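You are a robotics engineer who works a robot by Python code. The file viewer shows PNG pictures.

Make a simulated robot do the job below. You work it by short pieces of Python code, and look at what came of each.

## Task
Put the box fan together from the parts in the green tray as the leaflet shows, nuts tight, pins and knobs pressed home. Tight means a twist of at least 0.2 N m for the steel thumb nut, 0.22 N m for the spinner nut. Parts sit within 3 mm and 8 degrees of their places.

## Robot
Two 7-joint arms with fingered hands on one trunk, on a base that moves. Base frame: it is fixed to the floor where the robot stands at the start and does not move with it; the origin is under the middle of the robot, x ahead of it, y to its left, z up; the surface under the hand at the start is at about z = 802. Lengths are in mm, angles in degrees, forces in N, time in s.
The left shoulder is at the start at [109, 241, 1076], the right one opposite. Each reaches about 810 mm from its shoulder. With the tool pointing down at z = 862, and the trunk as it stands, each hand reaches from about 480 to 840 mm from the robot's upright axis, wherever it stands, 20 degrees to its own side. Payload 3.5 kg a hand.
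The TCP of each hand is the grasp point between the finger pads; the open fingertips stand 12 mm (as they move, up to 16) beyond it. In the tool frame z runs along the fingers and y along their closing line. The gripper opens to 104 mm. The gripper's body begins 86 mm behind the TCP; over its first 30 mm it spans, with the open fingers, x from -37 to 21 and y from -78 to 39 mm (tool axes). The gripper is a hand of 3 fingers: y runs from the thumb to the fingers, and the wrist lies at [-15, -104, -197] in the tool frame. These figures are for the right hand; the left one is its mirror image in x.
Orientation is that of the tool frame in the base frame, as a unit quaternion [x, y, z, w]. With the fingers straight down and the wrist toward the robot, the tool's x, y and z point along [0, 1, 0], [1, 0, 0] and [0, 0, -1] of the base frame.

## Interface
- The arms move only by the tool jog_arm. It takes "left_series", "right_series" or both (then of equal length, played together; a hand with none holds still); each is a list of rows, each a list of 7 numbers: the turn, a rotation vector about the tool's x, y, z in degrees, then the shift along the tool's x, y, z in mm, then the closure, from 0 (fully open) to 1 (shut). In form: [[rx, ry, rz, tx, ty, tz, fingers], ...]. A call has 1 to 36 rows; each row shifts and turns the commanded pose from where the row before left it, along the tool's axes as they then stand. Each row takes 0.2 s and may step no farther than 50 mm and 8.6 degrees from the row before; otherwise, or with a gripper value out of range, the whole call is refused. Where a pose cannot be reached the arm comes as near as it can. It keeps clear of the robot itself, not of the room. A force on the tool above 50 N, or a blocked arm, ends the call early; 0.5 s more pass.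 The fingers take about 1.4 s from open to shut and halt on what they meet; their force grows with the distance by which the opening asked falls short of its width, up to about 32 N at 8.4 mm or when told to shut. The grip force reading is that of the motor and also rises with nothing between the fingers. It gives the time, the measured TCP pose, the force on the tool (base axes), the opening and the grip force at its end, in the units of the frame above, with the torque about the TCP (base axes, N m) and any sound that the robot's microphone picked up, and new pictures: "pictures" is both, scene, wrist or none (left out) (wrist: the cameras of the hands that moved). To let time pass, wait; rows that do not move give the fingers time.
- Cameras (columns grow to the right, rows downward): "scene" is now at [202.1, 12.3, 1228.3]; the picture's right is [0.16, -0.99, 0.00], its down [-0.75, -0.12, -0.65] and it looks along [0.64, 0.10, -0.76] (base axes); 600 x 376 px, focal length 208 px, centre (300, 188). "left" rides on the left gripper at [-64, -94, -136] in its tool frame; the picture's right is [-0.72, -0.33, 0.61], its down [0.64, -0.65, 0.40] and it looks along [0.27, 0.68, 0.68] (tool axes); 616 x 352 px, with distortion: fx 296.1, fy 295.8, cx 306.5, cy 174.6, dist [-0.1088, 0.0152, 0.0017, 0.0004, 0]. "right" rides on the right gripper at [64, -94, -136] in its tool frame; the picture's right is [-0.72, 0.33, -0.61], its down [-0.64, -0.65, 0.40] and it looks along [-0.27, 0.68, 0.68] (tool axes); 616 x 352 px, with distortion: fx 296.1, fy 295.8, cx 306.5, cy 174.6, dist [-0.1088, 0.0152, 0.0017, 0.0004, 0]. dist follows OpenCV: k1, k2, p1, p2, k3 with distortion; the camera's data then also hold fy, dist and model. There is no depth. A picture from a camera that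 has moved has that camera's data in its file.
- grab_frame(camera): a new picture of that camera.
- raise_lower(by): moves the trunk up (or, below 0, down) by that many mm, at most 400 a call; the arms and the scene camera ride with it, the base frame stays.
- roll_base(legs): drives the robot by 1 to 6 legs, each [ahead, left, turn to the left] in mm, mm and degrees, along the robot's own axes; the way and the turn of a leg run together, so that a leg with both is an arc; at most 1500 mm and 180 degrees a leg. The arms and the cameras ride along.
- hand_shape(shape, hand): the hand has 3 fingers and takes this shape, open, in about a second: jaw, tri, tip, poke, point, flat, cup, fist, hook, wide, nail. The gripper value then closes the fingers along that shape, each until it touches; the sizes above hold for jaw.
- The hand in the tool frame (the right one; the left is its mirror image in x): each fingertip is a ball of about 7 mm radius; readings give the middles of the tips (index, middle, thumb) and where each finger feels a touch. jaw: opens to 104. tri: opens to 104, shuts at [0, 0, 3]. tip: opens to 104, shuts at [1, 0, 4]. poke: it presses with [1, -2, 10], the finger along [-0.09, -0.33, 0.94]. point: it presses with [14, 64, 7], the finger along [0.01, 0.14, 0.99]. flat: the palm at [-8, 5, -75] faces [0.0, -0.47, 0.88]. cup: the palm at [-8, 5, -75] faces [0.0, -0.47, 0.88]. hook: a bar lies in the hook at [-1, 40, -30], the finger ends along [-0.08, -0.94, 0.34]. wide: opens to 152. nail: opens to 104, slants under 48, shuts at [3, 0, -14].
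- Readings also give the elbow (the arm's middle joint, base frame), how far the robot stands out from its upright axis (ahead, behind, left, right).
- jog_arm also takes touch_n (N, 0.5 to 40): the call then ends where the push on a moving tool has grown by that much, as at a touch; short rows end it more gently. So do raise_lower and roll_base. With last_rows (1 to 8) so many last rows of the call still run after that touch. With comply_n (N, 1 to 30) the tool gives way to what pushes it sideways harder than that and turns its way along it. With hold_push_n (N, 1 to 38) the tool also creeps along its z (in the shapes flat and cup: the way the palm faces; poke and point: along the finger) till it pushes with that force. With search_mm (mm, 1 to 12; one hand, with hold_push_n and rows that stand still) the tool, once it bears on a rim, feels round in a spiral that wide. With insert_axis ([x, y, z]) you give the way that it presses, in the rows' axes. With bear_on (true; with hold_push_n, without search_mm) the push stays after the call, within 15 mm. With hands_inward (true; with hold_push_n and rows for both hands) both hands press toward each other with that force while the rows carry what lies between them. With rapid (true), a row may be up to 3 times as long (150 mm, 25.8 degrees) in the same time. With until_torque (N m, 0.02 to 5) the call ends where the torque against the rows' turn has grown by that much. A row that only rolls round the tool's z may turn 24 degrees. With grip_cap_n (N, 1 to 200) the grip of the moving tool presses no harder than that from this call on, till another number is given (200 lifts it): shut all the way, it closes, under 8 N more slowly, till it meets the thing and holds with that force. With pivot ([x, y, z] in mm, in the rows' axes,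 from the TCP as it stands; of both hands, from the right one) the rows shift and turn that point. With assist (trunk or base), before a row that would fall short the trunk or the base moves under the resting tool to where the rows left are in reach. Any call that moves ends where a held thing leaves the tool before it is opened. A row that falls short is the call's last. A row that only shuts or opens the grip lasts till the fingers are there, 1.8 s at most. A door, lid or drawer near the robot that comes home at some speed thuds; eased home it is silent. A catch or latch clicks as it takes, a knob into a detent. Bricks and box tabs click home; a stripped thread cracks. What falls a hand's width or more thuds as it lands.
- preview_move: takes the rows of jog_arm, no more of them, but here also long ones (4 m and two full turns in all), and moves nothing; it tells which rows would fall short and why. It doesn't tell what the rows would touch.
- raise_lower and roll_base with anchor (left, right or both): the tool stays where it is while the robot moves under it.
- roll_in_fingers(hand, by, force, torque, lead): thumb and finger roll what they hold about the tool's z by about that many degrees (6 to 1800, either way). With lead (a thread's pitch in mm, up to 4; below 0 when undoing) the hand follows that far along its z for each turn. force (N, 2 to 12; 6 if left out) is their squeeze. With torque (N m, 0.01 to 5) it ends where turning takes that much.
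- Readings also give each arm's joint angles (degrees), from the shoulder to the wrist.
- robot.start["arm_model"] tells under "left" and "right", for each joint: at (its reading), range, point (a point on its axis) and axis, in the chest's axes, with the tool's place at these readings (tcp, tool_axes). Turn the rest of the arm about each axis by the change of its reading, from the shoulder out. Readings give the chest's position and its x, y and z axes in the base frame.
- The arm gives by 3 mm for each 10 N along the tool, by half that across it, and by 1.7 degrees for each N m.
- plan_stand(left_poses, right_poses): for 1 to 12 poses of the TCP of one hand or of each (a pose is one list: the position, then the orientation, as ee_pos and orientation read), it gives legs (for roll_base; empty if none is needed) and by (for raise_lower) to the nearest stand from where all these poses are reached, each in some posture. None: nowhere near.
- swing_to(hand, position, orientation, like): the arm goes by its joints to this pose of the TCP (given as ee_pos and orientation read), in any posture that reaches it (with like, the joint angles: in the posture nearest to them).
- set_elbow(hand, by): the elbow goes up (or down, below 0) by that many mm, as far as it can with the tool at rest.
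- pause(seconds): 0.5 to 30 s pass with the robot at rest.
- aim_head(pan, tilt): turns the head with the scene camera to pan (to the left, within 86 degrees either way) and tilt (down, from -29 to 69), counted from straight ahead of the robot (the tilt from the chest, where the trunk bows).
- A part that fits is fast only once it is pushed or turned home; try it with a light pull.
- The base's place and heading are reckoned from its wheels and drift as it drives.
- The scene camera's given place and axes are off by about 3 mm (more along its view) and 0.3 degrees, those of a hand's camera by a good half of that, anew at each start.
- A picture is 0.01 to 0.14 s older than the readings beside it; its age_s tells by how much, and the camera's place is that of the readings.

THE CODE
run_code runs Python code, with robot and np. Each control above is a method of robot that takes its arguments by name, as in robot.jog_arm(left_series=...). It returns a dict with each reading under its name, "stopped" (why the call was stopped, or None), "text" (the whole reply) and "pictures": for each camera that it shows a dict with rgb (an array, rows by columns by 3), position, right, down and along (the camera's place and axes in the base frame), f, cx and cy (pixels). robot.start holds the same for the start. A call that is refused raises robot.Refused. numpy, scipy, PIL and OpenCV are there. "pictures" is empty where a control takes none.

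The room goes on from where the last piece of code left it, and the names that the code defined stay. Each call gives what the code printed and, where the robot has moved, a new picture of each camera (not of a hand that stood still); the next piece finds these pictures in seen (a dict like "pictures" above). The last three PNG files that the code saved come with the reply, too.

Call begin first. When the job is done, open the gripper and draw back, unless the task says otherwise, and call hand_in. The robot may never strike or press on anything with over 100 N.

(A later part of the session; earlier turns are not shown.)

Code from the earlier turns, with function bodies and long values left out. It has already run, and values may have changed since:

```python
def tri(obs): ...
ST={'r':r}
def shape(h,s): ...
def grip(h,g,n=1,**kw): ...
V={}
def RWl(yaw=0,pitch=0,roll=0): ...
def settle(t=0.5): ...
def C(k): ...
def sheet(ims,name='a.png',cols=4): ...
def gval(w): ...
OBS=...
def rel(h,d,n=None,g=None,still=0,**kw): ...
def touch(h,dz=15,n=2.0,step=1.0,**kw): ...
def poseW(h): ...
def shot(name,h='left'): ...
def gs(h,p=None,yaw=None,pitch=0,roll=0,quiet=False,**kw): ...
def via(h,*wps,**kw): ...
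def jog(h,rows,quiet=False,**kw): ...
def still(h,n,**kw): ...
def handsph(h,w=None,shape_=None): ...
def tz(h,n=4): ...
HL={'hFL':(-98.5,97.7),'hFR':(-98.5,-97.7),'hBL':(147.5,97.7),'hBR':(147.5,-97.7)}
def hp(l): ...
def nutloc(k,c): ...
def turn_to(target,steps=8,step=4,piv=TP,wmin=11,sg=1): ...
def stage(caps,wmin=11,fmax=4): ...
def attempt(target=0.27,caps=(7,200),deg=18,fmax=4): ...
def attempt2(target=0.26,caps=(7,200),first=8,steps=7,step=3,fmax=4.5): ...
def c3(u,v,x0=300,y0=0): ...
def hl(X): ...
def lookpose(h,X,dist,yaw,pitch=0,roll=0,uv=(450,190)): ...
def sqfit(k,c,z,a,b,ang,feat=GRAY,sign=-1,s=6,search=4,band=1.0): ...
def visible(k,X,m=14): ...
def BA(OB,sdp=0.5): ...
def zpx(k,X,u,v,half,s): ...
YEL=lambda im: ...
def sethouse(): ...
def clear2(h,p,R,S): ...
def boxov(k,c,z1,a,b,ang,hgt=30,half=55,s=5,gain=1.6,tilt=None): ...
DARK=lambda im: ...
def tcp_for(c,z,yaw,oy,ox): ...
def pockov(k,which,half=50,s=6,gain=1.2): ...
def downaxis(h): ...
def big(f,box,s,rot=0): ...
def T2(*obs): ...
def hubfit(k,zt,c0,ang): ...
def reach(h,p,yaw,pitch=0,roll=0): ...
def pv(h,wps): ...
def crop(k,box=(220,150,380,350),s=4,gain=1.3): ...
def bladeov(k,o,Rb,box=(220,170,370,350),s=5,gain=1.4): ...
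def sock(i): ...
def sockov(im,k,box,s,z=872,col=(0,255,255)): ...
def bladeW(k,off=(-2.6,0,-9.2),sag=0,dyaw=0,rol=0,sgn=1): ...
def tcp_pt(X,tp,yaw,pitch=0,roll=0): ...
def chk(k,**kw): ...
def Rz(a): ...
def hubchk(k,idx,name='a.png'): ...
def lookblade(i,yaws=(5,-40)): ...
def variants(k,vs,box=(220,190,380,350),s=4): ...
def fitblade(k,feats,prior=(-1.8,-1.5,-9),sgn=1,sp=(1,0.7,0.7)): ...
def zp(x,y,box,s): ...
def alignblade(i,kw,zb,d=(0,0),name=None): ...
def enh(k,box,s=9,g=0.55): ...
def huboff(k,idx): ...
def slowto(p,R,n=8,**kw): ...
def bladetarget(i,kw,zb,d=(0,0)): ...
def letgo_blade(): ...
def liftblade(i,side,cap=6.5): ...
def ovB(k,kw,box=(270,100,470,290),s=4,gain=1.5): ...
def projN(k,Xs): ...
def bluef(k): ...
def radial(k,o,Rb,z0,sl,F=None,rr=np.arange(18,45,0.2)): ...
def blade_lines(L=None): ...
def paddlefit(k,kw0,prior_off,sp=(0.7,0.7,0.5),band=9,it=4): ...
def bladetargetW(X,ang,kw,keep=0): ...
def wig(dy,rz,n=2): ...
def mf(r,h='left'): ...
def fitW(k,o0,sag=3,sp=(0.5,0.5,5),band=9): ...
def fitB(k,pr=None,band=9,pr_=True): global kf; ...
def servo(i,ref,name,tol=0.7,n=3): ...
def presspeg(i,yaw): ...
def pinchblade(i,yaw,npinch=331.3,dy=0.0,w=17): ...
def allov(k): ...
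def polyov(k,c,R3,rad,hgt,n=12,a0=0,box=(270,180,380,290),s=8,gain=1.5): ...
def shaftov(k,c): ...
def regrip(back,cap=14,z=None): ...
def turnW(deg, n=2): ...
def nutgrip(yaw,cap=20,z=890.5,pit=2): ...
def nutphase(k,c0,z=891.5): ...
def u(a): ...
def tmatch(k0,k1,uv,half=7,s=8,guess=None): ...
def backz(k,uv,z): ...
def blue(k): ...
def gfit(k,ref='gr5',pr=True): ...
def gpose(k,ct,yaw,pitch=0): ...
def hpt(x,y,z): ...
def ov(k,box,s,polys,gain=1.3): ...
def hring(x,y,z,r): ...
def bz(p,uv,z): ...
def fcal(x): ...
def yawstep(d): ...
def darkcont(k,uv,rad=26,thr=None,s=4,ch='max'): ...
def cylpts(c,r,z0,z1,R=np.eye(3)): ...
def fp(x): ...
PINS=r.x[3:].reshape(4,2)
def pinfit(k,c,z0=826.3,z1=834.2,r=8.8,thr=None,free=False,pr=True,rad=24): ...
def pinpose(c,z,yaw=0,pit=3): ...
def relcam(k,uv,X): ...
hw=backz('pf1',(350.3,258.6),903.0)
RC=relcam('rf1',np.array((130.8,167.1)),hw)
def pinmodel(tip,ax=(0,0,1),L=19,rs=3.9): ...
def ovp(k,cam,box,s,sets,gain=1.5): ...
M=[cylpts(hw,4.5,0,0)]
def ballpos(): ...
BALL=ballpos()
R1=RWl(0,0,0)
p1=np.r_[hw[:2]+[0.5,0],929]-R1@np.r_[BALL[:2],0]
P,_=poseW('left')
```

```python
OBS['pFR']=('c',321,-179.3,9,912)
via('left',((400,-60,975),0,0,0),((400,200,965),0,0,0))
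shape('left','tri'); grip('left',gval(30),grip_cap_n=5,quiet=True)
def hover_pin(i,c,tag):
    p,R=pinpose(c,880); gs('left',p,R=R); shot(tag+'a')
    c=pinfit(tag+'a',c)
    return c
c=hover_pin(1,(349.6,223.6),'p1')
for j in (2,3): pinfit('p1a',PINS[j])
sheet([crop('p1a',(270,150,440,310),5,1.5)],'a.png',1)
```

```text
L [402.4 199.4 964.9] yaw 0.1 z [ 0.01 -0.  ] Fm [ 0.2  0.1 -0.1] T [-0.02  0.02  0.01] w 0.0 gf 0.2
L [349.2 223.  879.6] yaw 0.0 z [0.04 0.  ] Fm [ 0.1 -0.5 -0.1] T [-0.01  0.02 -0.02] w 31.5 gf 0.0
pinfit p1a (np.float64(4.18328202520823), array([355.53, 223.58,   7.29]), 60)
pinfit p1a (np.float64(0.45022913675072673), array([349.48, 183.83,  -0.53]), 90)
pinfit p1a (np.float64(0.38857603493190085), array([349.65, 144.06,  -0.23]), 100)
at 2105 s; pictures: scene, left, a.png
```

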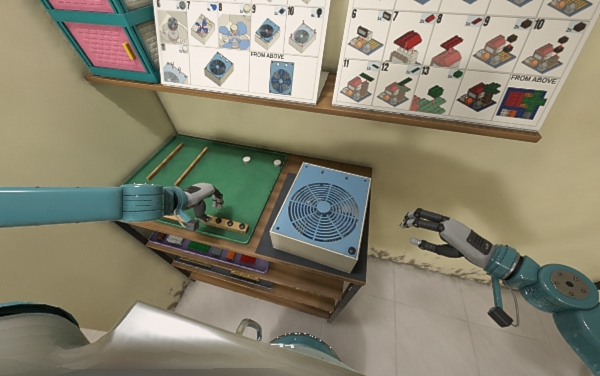

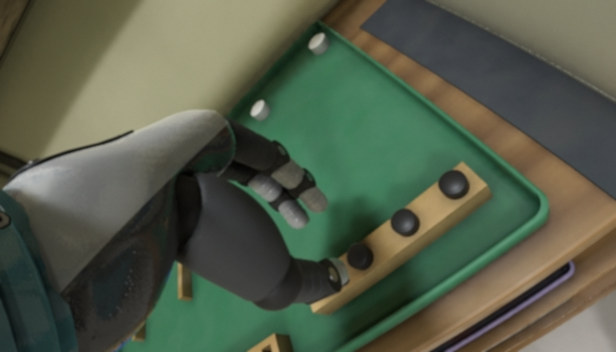

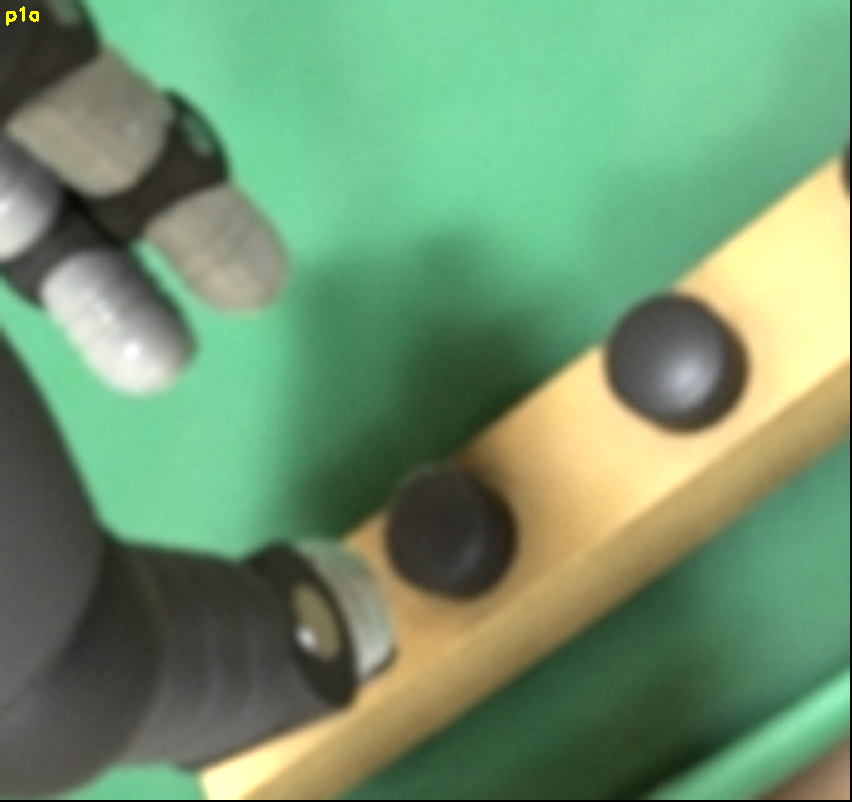

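```python
def pick_pin(c,tag,zg=834.2):
    p,R=pinpose(c,zg); p0,_=poseW('left')
    rel('left',[p[0]-0.3-p0[0],p[1]-p0[1],846-p0[2]],n=2,still=2,quiet=True)
    r=touch('left',poseW('left')[0][2]-zg,3.0,1.0,quiet=True); still('left',2)
    assert not r['stopped']
    shot(tag+'c')
    grip('left',gval(22),grip_cap_n=5)
    grip('left',1,grip_cap_n=5,quiet=True); still('left',3)
    shot(tag+'d')
    for dz in (0.7,0.7,1.5,3,4): rel('left',[0,0,dz],n=2,still=1,quiet=dz!=4)
    shot(tag+'e')
    sheet([crop(tag+k,(280,180,380,290),4,1.8) for k in 'cde'],'a.png',3)
p,R=pinpose((349.5,223.8),850); gs('left',p,R=R,ignore=('pins',)); shot('p1b')
c2=pinfit('p1b',PINS[2]); c3=pinfit('p1b',PINS[3]); c=c2+[-0.2,40]; print(c)
assert np.hypot(*(c-[349.5,223.8]))<2
pick_pin(c,'p1')
```

```text
L [350.8 225.2 851.3] yaw -0.4 z [ 0.06 -0.  ] Fm [-0.1 -0.1 -0. ] T [ 0.01 -0.05  0.  ] w 31.5 gf 0.2
pinfit p1b (np.float64(0.36181345630281553), array([349.07, 183.44,  -0.32]), 90)
pinfit p1b (np.float64(0.3448510101718863), array([349.28, 143.65,  -0.25]), 90)
[348.87 223.44]
L [350.8 223.6 834.4] yaw -0.5 z [ 0.05 -0.  ] Fm [-0.3 -0.  -0.2] T [ 0.    0.   -0.01] w 31.5 gf 0.0
L [351.  223.8 834. ] yaw -0.5 z [ 0.05 -0.  ] Fm [-0.1 -0.1  0. ] T [0.04 0.02 0.01] w 21.8 gf 0.1
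L [351.3 223.6 834.5] yaw -0.4 z [ 0.06 -0.  ] Fm [ 0.3 -0.   2.8] T [ 0.07 -0.03 -0.01] w 7.8 gf 4.8
    left_touch: [[-4.5, 5.4, 3.8], [9.7, 6.6, 7.8], [0.2, -10.8, 5.0]]
L [351.5 223.7 843.9] yaw -0.5 z [ 0.06 -0.  ] F [-0.6  0.5  0.6] T [0.02 0.01 0.02] w 8.3 gf 3.4
    left_touch: [[-4.9, 4.0, 3.6], [4.9, 5.3, 3.8], [0.0, -11.8, 4.0]]
at 2118 s; pictures: scene, left, a.png
```

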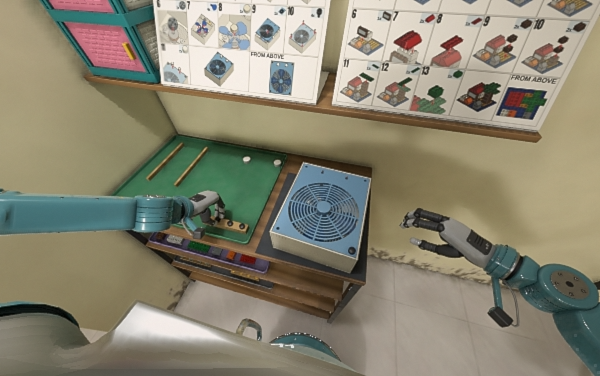

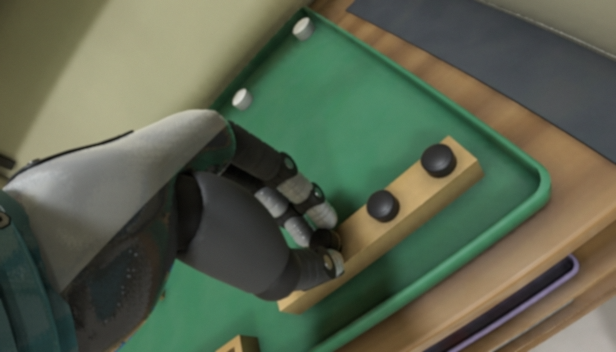

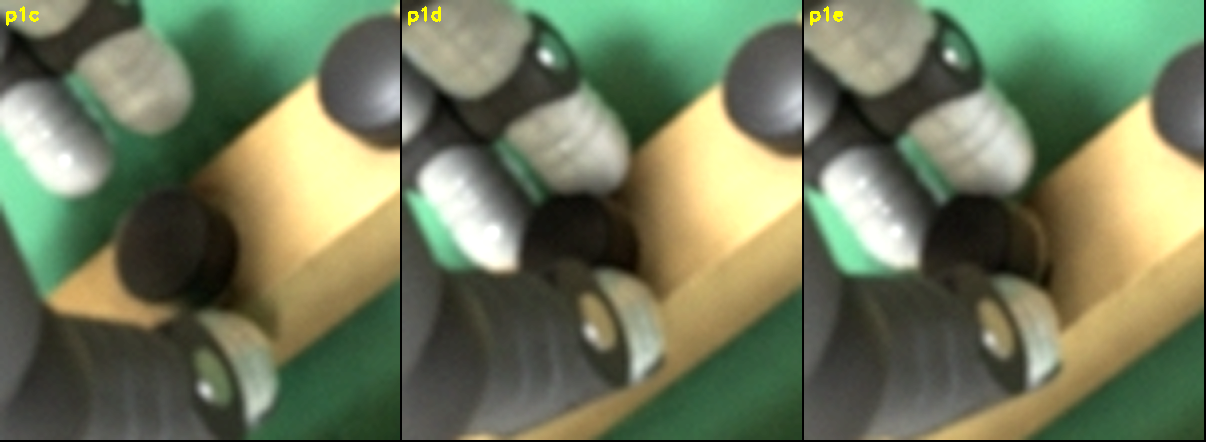

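```python
rel('left',[0,0,22],n=8,still=2); shot('p1f')
q=hp(HL['hBR'])
p=lookpose('right',(q[0],q[1],915),250,70,45,0,(130,150)); print(p)
via('right',((420,-340,965),65,45,0),(p,70,45,0))
via('left',((430,200,965),0,0,0),((520,-60,960),0,0,0),((q[0]+2,q[1]-1,952),0,0,0),step=20)
shot('p1g'); shot('r1g','right')
sheet([crop('p1g',(300,215,380,295),8,1.5),crop('r1g',(105,115,185,195),8,1.5)],'a.png',2)
```

```text
L [351.7 223.7 865.5] yaw -0.5 z [ 0.06 -0.  ] Fm [-0.4  0.1  0.2] T [0.01 0.01 0.01] w 8.2 gf 3.3
    left_touch: [[-5.2, 4.3, 4.3], [5.6, 4.8, 3.8], [0.3, -11.3, 4.5]]
[ 645.36 -301.53  956.31]
Traceback (most recent call last):
  File "code298", line 4, in <module>
    via('right',((420,-340,965),65,45,0),(p,70,45,0))
    ~~~^^^^^^^^^^^^^^^^^^^^^^^^^^^^^^^^^^^^^^^^^^^^^^
  File "code34", line 13, in via
    for w in wps: go(h,*w,quiet=True,**kw)
                  ~~^^^^^^^^^^^^^^^^^^^^^^
  File "code24", line 42, in go
    if not t.startswith('every row is in reach'): raise RuntimeError(t)
                                                  ^^^^^^^^^^^^^^^^^^^^^
RuntimeError: right hand would fall short: row 5, 6 (row 5: the arm is stretched; short by 8.0 mm and 0.0 degrees; the last pose is in reach with the trunk moved by -200.0 mm; with assist the robot looks for a place from which the rows are in reach)
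right fingertips at the last pose, as now bent (base frame): [[596.0, -375.0, 970.0], [611.0, -383.0, 970.0], [585.0, -409.0, 937.0]]
at 2120 s; pictures: scene, right, left
```

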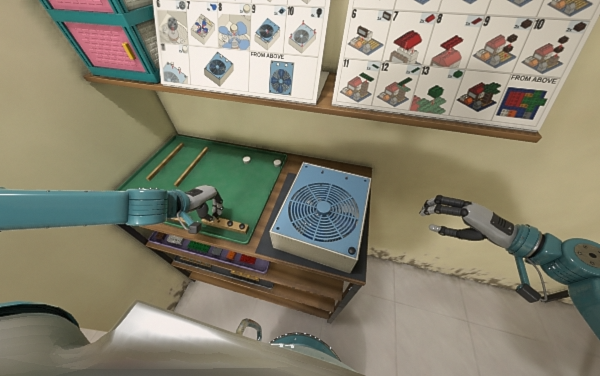

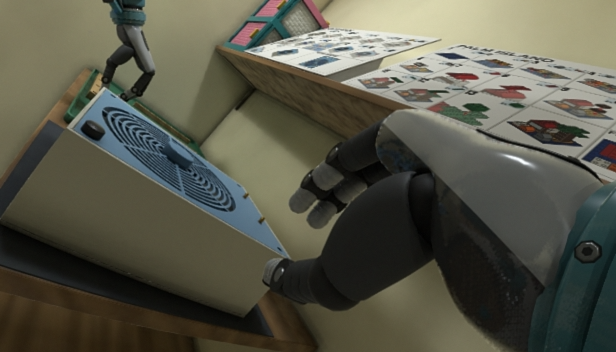

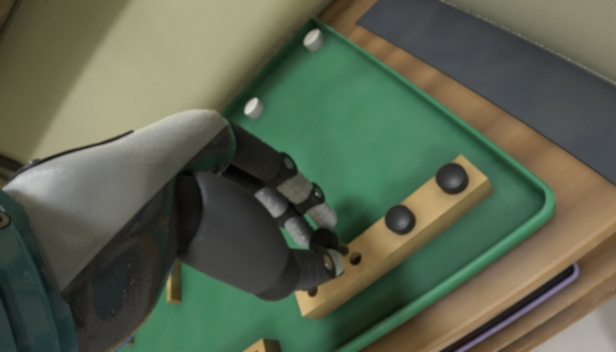

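```python
via('right',((585,-312,965),65,45,0))
via('left',((430,200,965),0,0,0),((520,-60,960),0,0,0),((q[0]+2,q[1]-1,952),0,0,0),step=20)
shot('p1g'); shot('r1g','right')
uv=projN('r1g',[[q[0],q[1],915]])[0]; print(uv); RB=(int(uv[0])-35,int(uv[1])-45,int(uv[0])+45,int(uv[1])+35); print(RB)
sheet([crop('p1g',(300,215,380,295),8,1.5),crop('r1g',RB,8,1.5)],'a.png',2)
```

```text
R [ 583.9 -311.7  963.6] yaw 65.5 z [0.29 0.64] Fm [-0.4 -0.2  0.1] T [0.01 0.03 0.04] w 32.8 gf 0.1
    left_touch: [[-5.1, 4.5, 4.2], [6.0, 5.0, 3.7], [0.3, -10.4, 4.1]]
L [ 566.7 -197.9  954.3] yaw 0.2 z [-0. -0.] Fm [-0.1  0.  -0.2] T [-0.03 -0.01  0.  ] w 7.1 gf 3.2
    left_touch: [[-5.1, 4.0, 3.9], [6.3, 5.5, 3.5], [-0.5, -10.7, 3.8]]
[185.79 187.67]
(150, 142, 230, 222)
at 2130 s; pictures: scene, right, left, a.png
```

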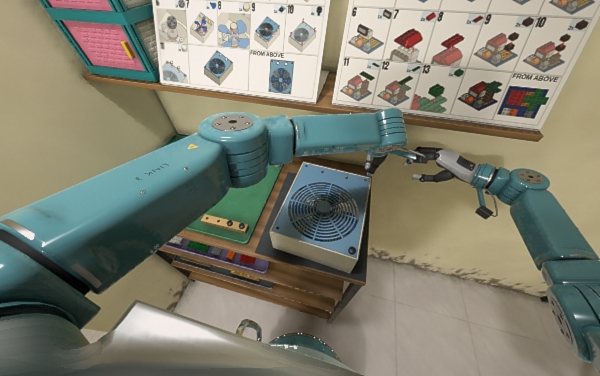

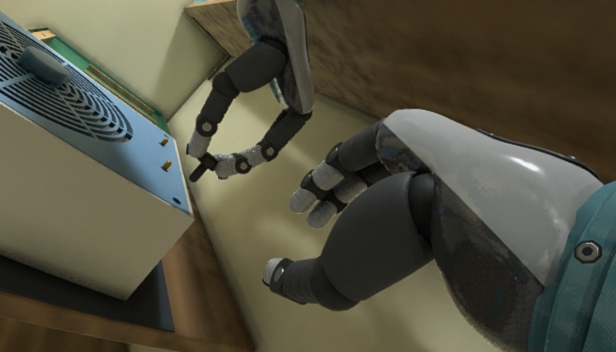

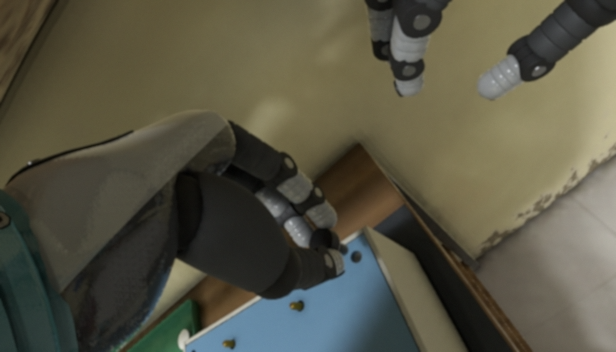

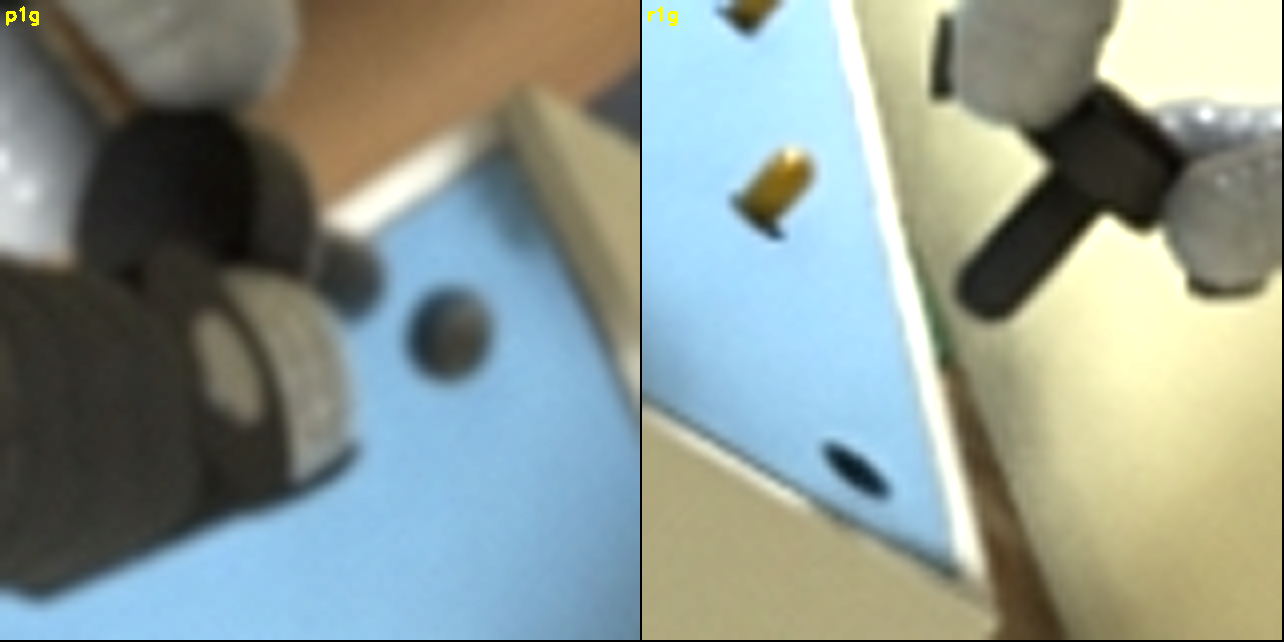

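```python
def pinmeas(kl,kr,hL,tL,hR,tR,RB,ax=(0,0,1)):
    hw=backz(kl,hL,903.0); RC=relcam(kr,np.array(hR),hw)
    X,e=tri([(C(kl),*tL),(RC,*tR)]); P,R=V[kl]['tcp']; print('hole',hw,hl(hw[:2]),'tip-hole',X-hw,e,'tool',R.T@(X-P))
    M=pinmodel(X,ax,L=18)+[cylpts(hw,4.5,0,0)]
    sheet([ovp(kl,C(kl),(300,215,380,295),8,M),ovp(kr,RC,RB,8,M)],'a.png',2)
    return hw,RC,R.T@(X-P)
hw,RC,TIP=pinmeas('p1g','r1g',(355.7,256.2),(343.2,250.6),(176.3,200.3),(191.8,179.8),RB)
```

```text
hole [ 567.21 -195.4   903.  ] [148.08 -97.32] tip-hole [-3.04 -2.67 23.55] [0.3, 0.3] tool [ 0.12 -2.07 27.36]
at 2130 s; pictures: a.png
```

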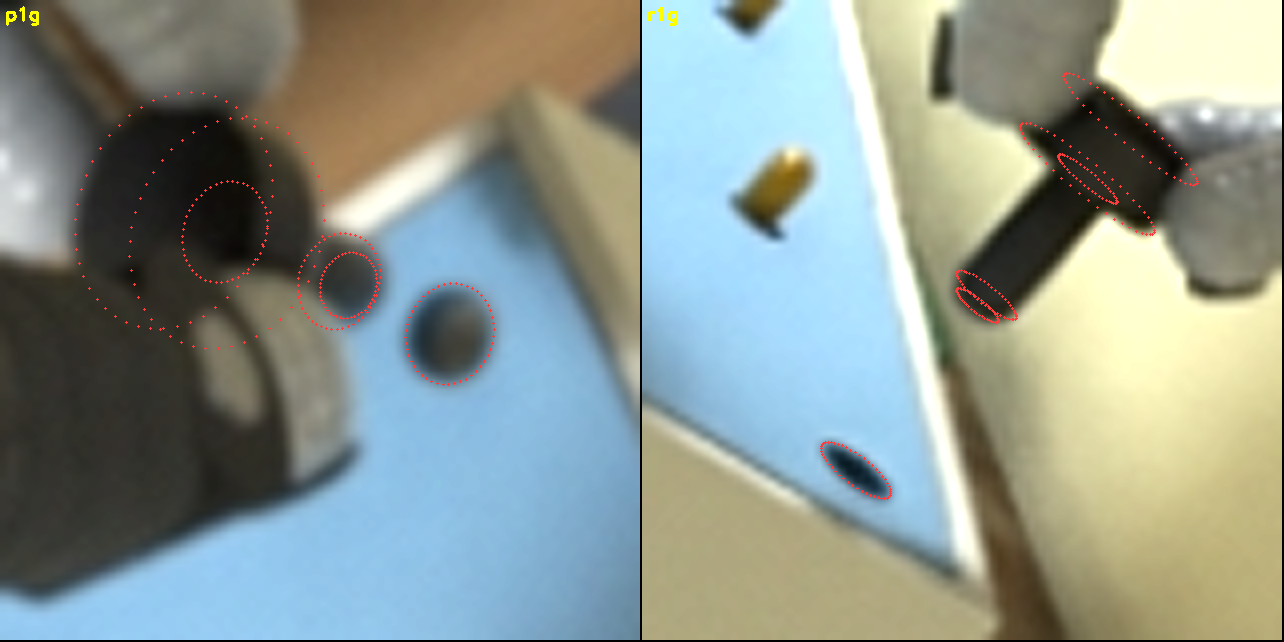

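```python
def above(hw,TIP,h=4,n=5):
    P,R=poseW('left'); rel('left',hw+[0,0,h]-(P+R@TIP),n=n,still=3)
def pinchk(kl,kr,hw,TIP,RC,RB,model=True):
    shot(kl); shot(kr,'right'); P,R=V[kl]['tcp']; X=P+R@TIP; print('tip-hole',X-hw)
    M=(pinmodel(X,L=18) if model else [])+[cylpts(hw,4.5,0,0)]
    sheet([ovp(kl,C(kl),(300,215,380,295),8,M if model else []),ovp(kr,RC,RB,8,M)],'a.png',2)
above(hw,TIP,5); pinchk('p1h','r1h',hw,TIP,RC,RB)
```

```text
L [ 569.8 -195.6  935.5] yaw 0.2 z [-0. -0.] Fm [0.  0.2 0.1] T [ 0.02 -0.04 -0.03] w 7.1 gf 3.5
    left_touch: [[-4.8, 4.6, 3.8], [6.0, 5.4, 3.2], [0.4, -10.8, 4.2]]
tip-hole [0.47 0.01 4.62]
at 2132 s; pictures: scene, left, a.png
```

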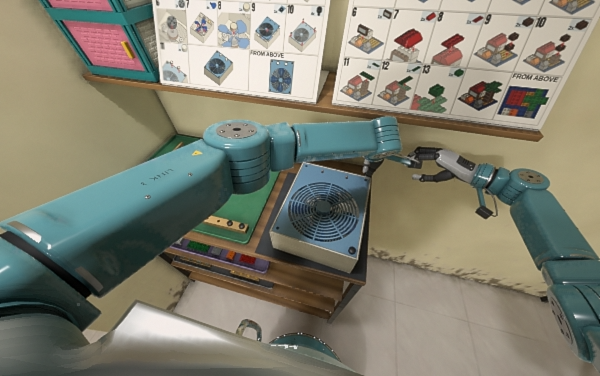

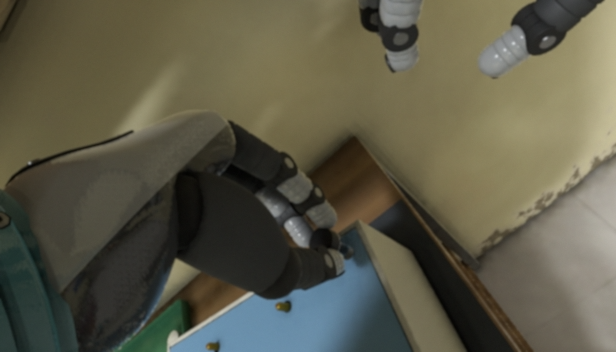

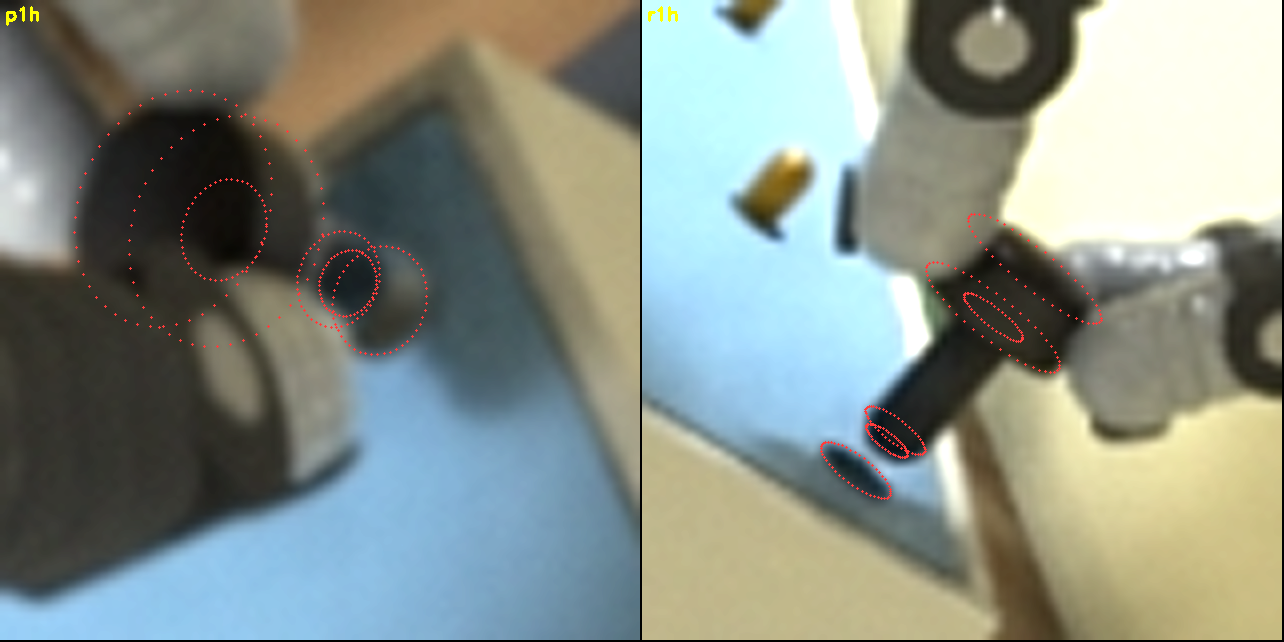

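```python
rel('left',[-0.3,0,0],n=1,still=1,quiet=True)
r=touch('left',16,3.0,0.7); print(tz('left',2))
pinchk('p1i','r1i',hw,TIP,RC,RB,False)
```

```text
L [ 570.1 -195.8  925.3] yaw 0.2 z [-0. -0.] F [ 0.  -0.3 -1. ] T [0.01 0.01 0.01] w 10.5 gf 4.4 STOP stopped in row 19 (left hand): the force on the tool changed by as much as 
    left_touch: [[-5.3, 5.0, 2.9], [5.7, 5.1, 2.4], [-0.7, -10.4, 2.9]]
[-0.02 -0.01 -0.01  0.59 -0.21  0.8 ]
tip-hole [ 0.92 -0.32 -5.42]
at 2137 s; pictures: scene, left, a.png
```

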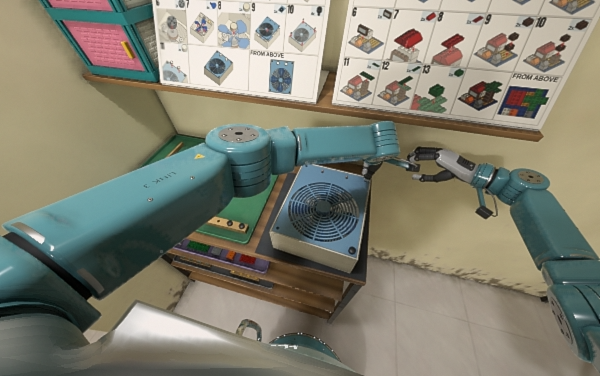

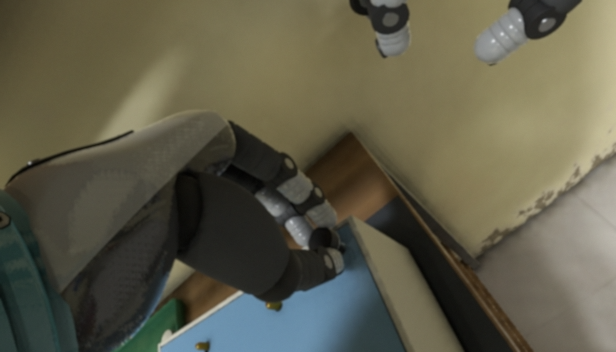

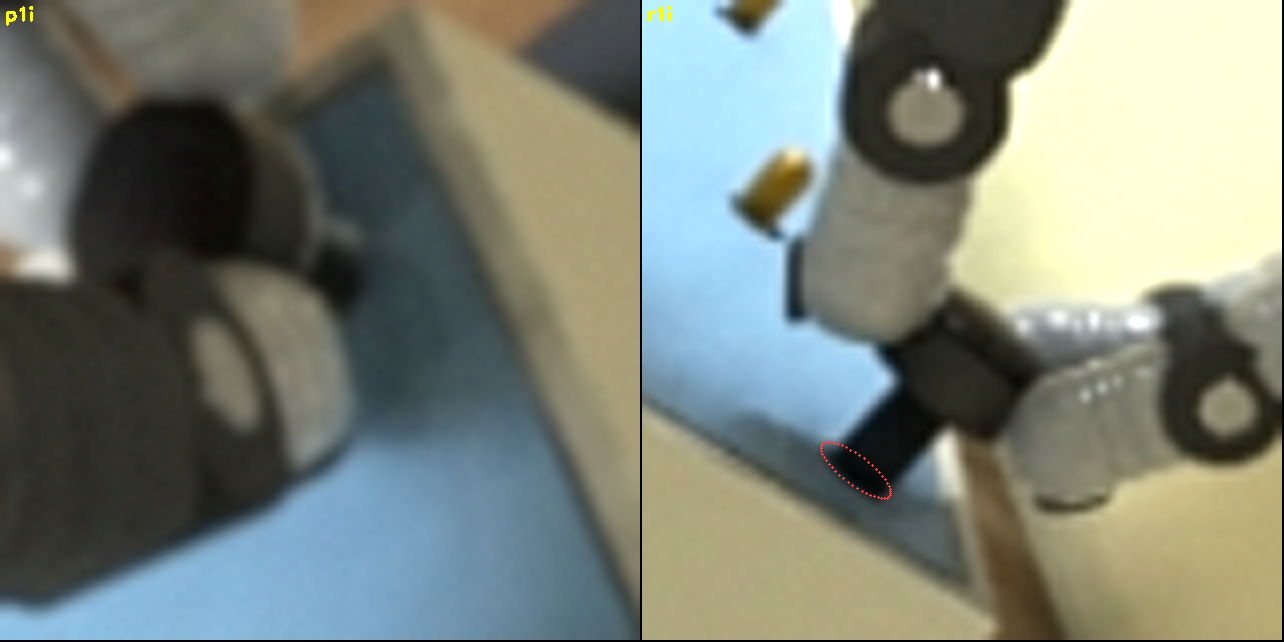

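```python
for i in range(2):
    r=still('left',10,hold_push_n=6,grip_cap_n=6); P,R=poseW('left'); print(P+R@TIP-hw)
pinchk('p1j','r1j',hw,TIP,RC,RB,False)
```

```text
L [ 570.3 -196.1  920.6] yaw 0.2 z [-0.   -0.01] Fm [0.2 0.4 4. ] T [ 0.02  0.   -0.03] w 9.7 gf 6.1
    left_touch: [[-4.9, 5.4, 4.1], [5.8, 4.2, 3.1], [-0.5, -10.7, 2.5]]
[ 1.02 -0.82 -9.76]
L [ 570.8 -196.1  917.2] yaw 0.2 z [ 0.   -0.01] Fm [-0.1  0.4  4.6] T [-0.01  0.05  0.  ] w 9.6 gf 5.5
    left_touch: [[-5.4, 3.6, 3.6], [6.7, 4.1, 3.0], [1.0, -11.5, 3.1]]
[  1.51  -0.69 -13.16]
tip-hole [  1.19  -0.67 -13.43]
at 2142 s; pictures: scene, left, a.png
```

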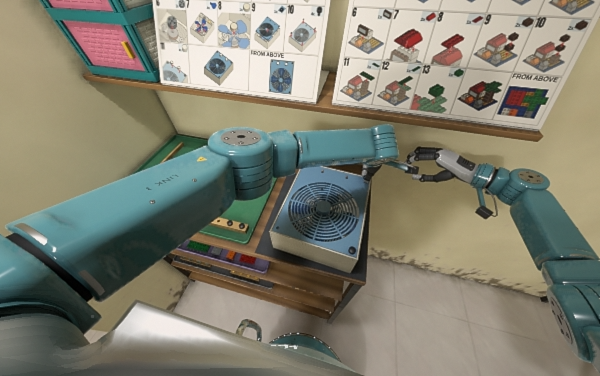

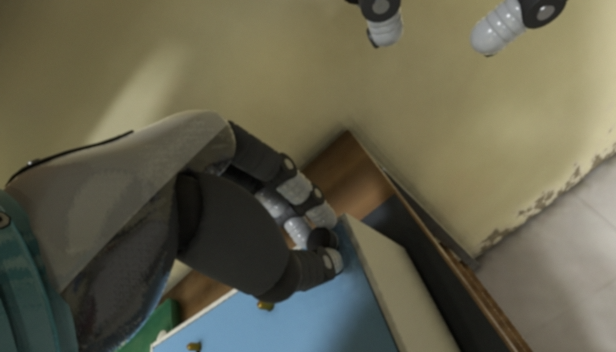

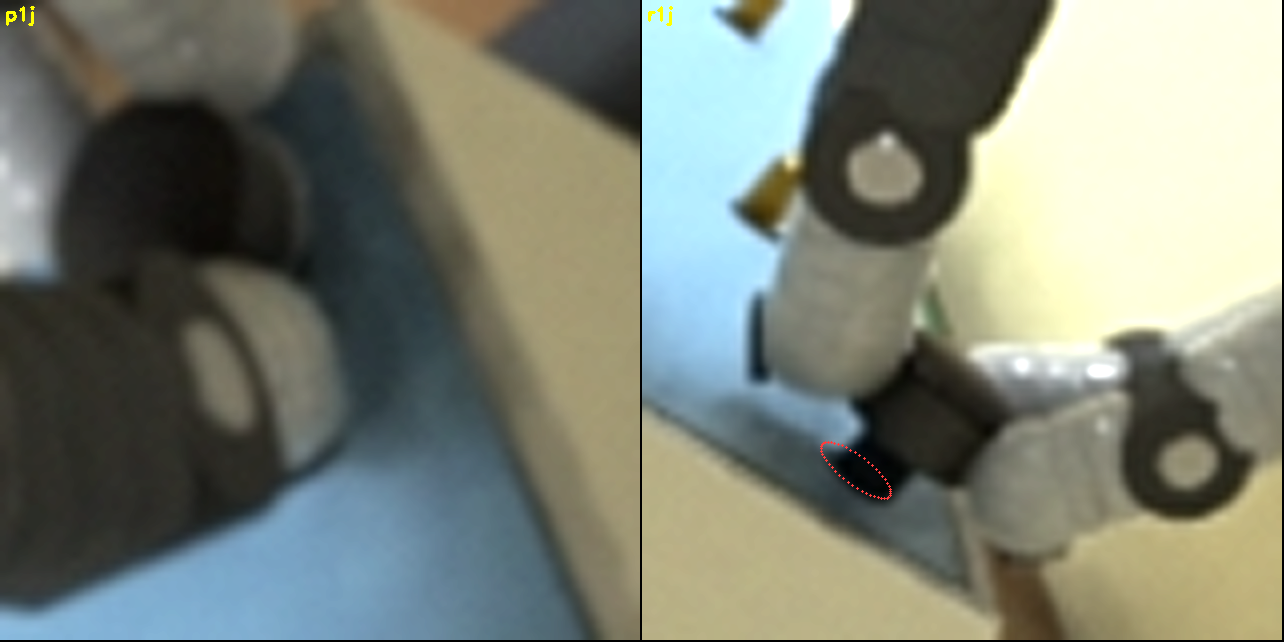

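```python
def press_pin(hw,tag,RC=None,RB=None):
    rel('left',[0,0,1.2],n=1,still=1,quiet=True)
    jog('left',[[0,0,0,0,0,0,gval(w)] for w in (13,18,24,30)],quiet=True)
    rel('left',[0,0,38],n=7,touch_n=4)
    shape('left','poke'); settle()
    P,R=poseW('left'); off=R@np.array([-3.5,3.0,0])
    rel('left',[hw[0]+0.5-off[0]-P[0],hw[1]-off[1]-P[1],935-P[2]],n=4,still=2)
    r=touch('left',14,2.5,0.7)
    shot(tag+'k'); shot('r'+tag+'k','right')
    r=touch('left',18,20,0.6)
    r=touch('left',2,2.5,0.5)
    rel('left',[0,0,35],n=6,still=1)
    shot(tag+'l'); shot('r'+tag+'l','right')
    sheet([ovp('r'+tag+'k',RC,RB,8,[]),ovp('r'+tag+'l',RC,RB,8,[cylpts(hw,8.9,0,7.5)])],'a.png',2)
press_pin(hw,'p1',RC,RB)
```

```text
L [ 570.8 -195.8  955.2] yaw 0.1 z [-0.   -0.01] F [ 1.4 -0.4 -0.5] T [0.   0.   0.01] w 32.5 gf 0.1
L [ 564.5 -191.9  934.6] yaw 0.1 z [-0.   -0.01] Fm [-0.5 -0.1 -0.3] T [-0.01 -0.   -0.04] w 0.3 gf 0.0
L [ 564.6 -192.1  928.2] yaw 0.1 z [-0.   -0.01] F [ 0.  -0.3  0.9] T [-0.06 -0.03 -0.02] w 0.3 gf 0.1 STOP stopped in row 10 (left hand): the force on the tool changed by as much as 
    left_touch: [[-5.0, 2.1, 10.7], -, -]
L [ 566.7 -192.   920.9] yaw 0.1 z [ 0.01 -0.01] F [ 1.2  3.2 20.4] T [-0.09 -0.05  0.01] w 0.3 gf 0.1
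    left_touch: [[-4.4, 1.4, 10.7], -, -] | heard: snap
L [ 566.3 -192.3  923.4] yaw 0.1 z [ 0.   -0.01] F [-1.9 -0.2  6.2] T [-0.03  0.01 -0.02] w 0.3 gf 0.0 STOP stopped in row 4 (left hand): the force on the tool changed by as much as w
    left_touch: [[-4.3, 6.3, 11.9], -, -]
L [ 565.6 -192.4  957. ] yaw 0.1 z [ 0. -0.] F [-0.5 -1.4  0.7] T [ 0.   -0.01 -0.01] w 0.3 gf 0.2
at 2162 s; pictures: scene, left, a.png
```

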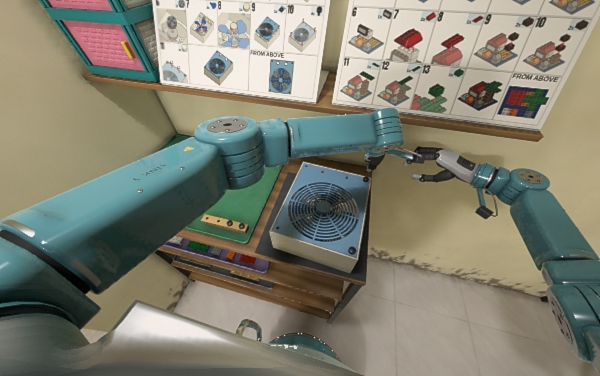

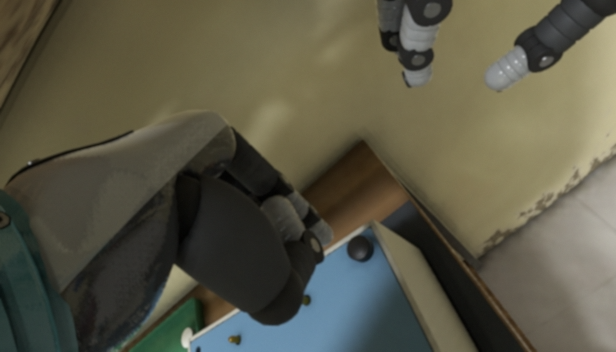

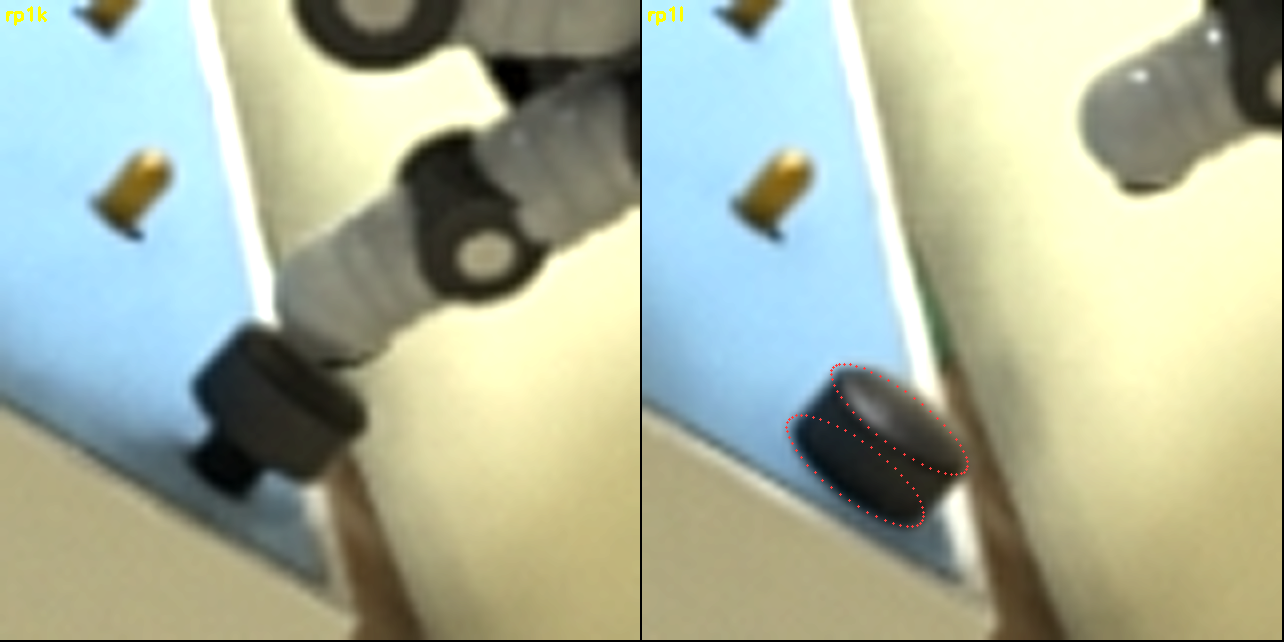

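```python
OBS['pBR']=('c',567.4,-195.4,9,912)
via('left',((520,-60,962),0,0,0),((400,200,965),0,0,0))
shape('left','tri'); grip('left',gval(30),grip_cap_n=5,quiet=True)
p,R=pinpose((349.5,183.7),880); gs('left',p,R=R); shot('p2a'); c3=pinfit('p2a',PINS[3])
p,R=pinpose(c3+[-0.2,40],850); gs('left',p,R=R,ignore=('pins',)); shot('p2b')
c3=pinfit('p2b',PINS[3]); c=c3+[-0.2,40]; print(c)
assert np.hypot(*(c-[349.5,183.7]))<2.5
pick_pin(c,'p2',834.0)
```

```text
L [400.3 200.6 964. ] yaw 0.1 z [-0. -0.] Fm [-0.  -0.2 -0.1] T [-0.01 -0.   -0.03] w 0.3 gf 0.1
L [352.8 184.7 880.9] yaw 0.1 z [ 0.05 -0.  ] Fm [-0.1 -0.1 -0.1] T [-0.    0.03  0.02] w 31.0 gf 0.1
pinfit p2a (np.float64(0.470889217066355), array([349.44, 144.  ,  -0.75]), 80)
L [351.1 184.  849.4] yaw 0.1 z [ 0.05 -0.  ] Fm [ 0.2 -0.2  0.2] T [-0.01 -0.02 -0.01] w 31.0 gf 0.0
pinfit p2b (np.float64(0.5202283001984915), array([349.08, 143.86,  -0.77]), 70)
[348.88 183.86]
L [350.6 183.6 834.1] yaw 0.1 z [ 0.05 -0.  ] Fm [-0.3  0.  -0.2] T [-0.03 -0.    0.01] w 31.0 gf 0.2
L [350.3 183.8 834.3] yaw 0.1 z [ 0.05 -0.  ] Fm [ 0.   0.  -0.3] T [-0.03 -0.01 -0.03] w 23.7 gf 0.2
L [350.4 183.8 834.5] yaw -0.1 z [ 0.05 -0.  ] Fm [1.5 0.3 1.6] T [-0.02 -0.03  0.01] w 12.4 gf 4.7
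    left_touch: [[-5.4, 8.5, 4.2], [5.0, 11.1, 11.5], [1.1, -7.8, 2.8]]
L [349.8 184.1 844.3] yaw 0.1 z [ 0.05 -0.  ] F [-0.8  0.6 -0.2] T [-0.02 -0.    0.  ] w 14.0 gf 5.3
    left_touch: [[-6.8, 7.9, 3.0], [5.5, 7.6, 3.0], [-0.3, -7.9, 2.7]]
at 2184 s; pictures: scene, left, a.png
```

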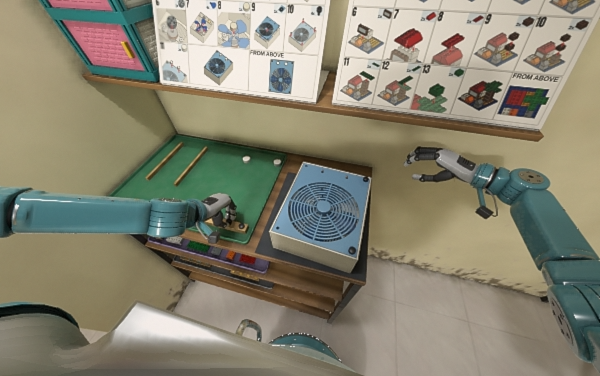

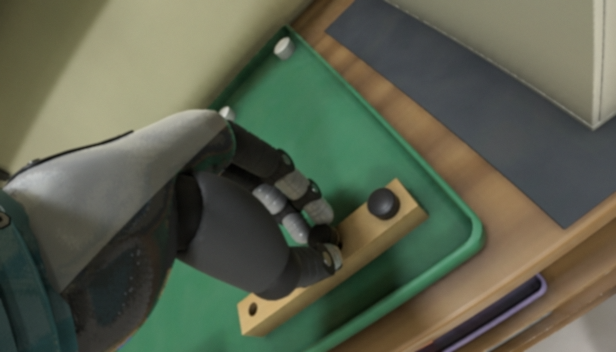

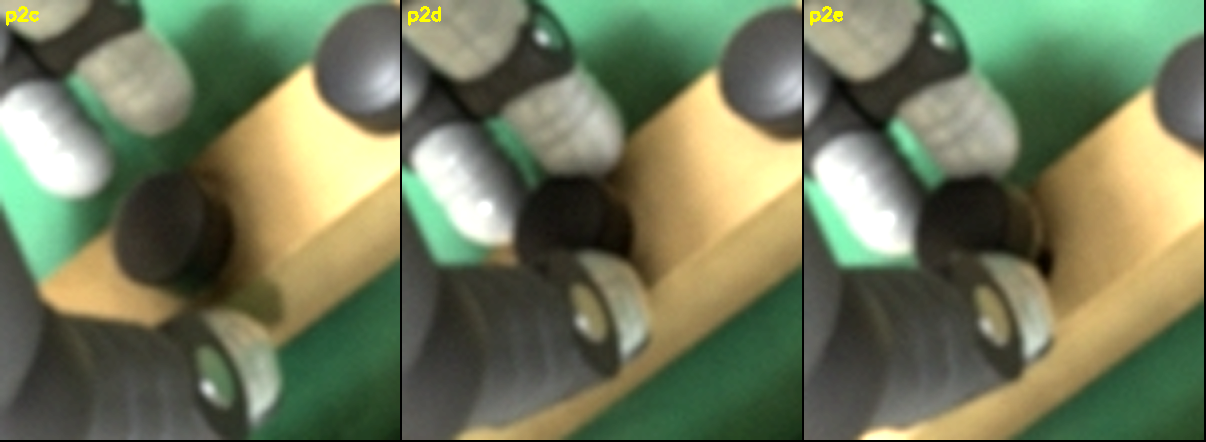

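```python
rel('left',[0,0,22],n=8,still=2); shot('p2f')
q=hp(HL['hBL'])
via('right',((585,-300,985),65,45,0),((598,-122,972),65,45,0))
via('left',((430,160,962),0,0,0),((q[0]-20,q[1]+40,958),0,0,0),((q[0],q[1],950),0,0,0),step=20)
shot('p2g'); shot('r2g','right')
uv=projN('r2g',[[q[0],q[1],915]])[0]; print(uv); RB=(int(uv[0])-35,int(uv[1])-45,int(uv[0])+45,int(uv[1])+35); print(RB)
sheet([crop('p2g',(300,215,380,295),8,1.5),crop('r2g',RB,8,1.5)],'a.png',2)
```

```text
L [349.5 184.1 866.1] yaw 0.1 z [ 0.05 -0.  ] Fm [ 0.5 -0.2 -0.1] T [0.01 0.03 0.  ] w 12.3 gf 5.2
    left_touch: [[-6.1, 8.5, 2.8], [5.5, 7.4, 2.9], [1.0, -8.0, 3.2]]
R [ 599.7 -121.8  971. ] yaw 65.0 z [0.3  0.64] Fm [-0.2 -0.5 -0.2] T [ 0.   -0.03  0.04] w 32.8 gf 0.0
    left_touch: [[-6.3, 7.2, 3.2], [5.6, 7.5, 3.3], [2.0, -7.4, 2.9]]
Traceback (most recent call last):
  File "code306", line 4, in <module>
    via('left',((430,160,962),0,0,0),((q[0]-20,q[1]+40,958),0,0,0),((q[0],q[1],950),0,0,0),step=20)
    ~~~^^^^^^^^^^^^^^^^^^^^^^^^^^^^^^^^^^^^^^^^^^^^^^^^^^^^^^^^^^^^^^^^^^^^^^^^^^^^^^^^^^^^^^^^^^^^
  File "code34", line 13, in via
    for w in wps: go(h,*w,quiet=True,**kw)
                  ~~^^^^^^^^^^^^^^^^^^^^^^
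  File "code24", line 39, in go
    if min(c.values())<minc: raise RuntimeError('clearance %s'%near(c))
                             ^^^^^^^^^^^^^^^^^^^^^^^^^^^^^^^^^^^^^^^^^^
RuntimeError: clearance {'shelf': -2.6}
at 2193 s; pictures: scene, right, left
```

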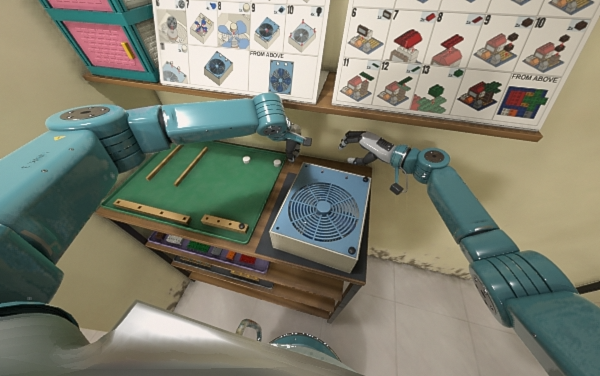

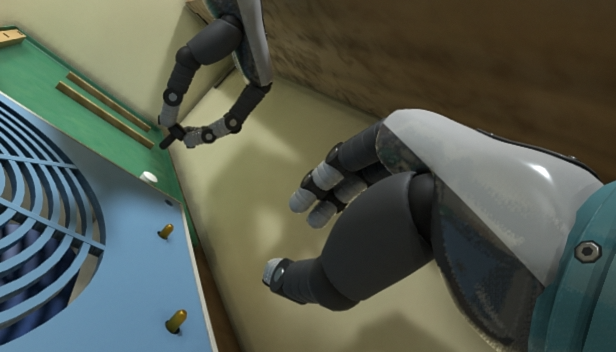

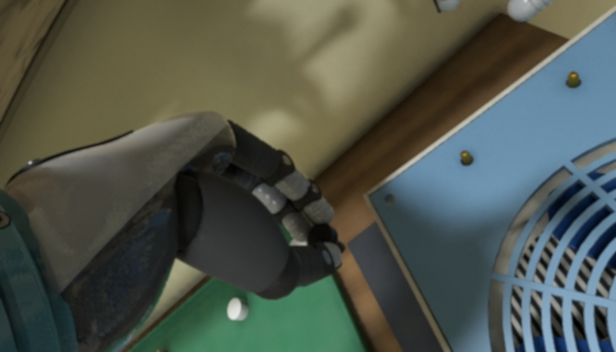

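```python
for z in (950,942,935,925,915):
    print(z,[ (pit,round(clear2('left',np.array([q[0],q[1],z]),RWl(0,pit,0),handsph('left',None))['shelf'],1)) for pit in (0,2,4,8)])
print(clear2('left',np.array([566.7,-197,955]),RWl(0,0,0),handsph('left',None))['shelf'])
```

```text
950 [(0, -2.6), (2, 3.1), (4, 8.8), (8, 20.2)]
942 [(0, 2.1), (2, 7.6), (4, 13.2), (8, 24.5)]
935 [(0, 6.9), (2, 12.2), (4, 17.7), (8, 28.8)]
925 [(0, 14.7), (2, 19.7), (4, 24.9), (8, 35.7)]
915 [(0, 19.7), (2, 26.9), (4, 32.8), (8, 43.3)]
7.209401677084777
at 2193 s; pictures: none, as the robot has not moved
```

```python
gs('left',(q[0]-2.5,q[1],944),0,4,0,step=12)
shot('p2g'); shot('r2g','right')
uv=projN('r2g',[[q[0],q[1],915]])[0]; print(uv); RB=(int(uv[0])-35,int(uv[1])-45,int(uv[0])+45,int(uv[1])+35); print(RB)
sheet([crop('p2g',(300,215,380,295),8,1.5),crop('r2g',RB,8,1.5)],'a.png',2)
```

```text
L [577.7  -1.8 943.2] yaw -0.0 z [ 0.07 -0.  ] Fm [ 0.3 -0.4 -0.1] T [ 0.01 -0.01  0.04] w 11.4 gf 4.8
    left_touch: [[-4.8, 8.0, 3.9], [6.5, 8.2, 4.2], [1.2, -7.8, 3.0]]
[175.98 189.91]
(140, 144, 220, 224)
at 2194 s; pictures: scene, left, a.png
```

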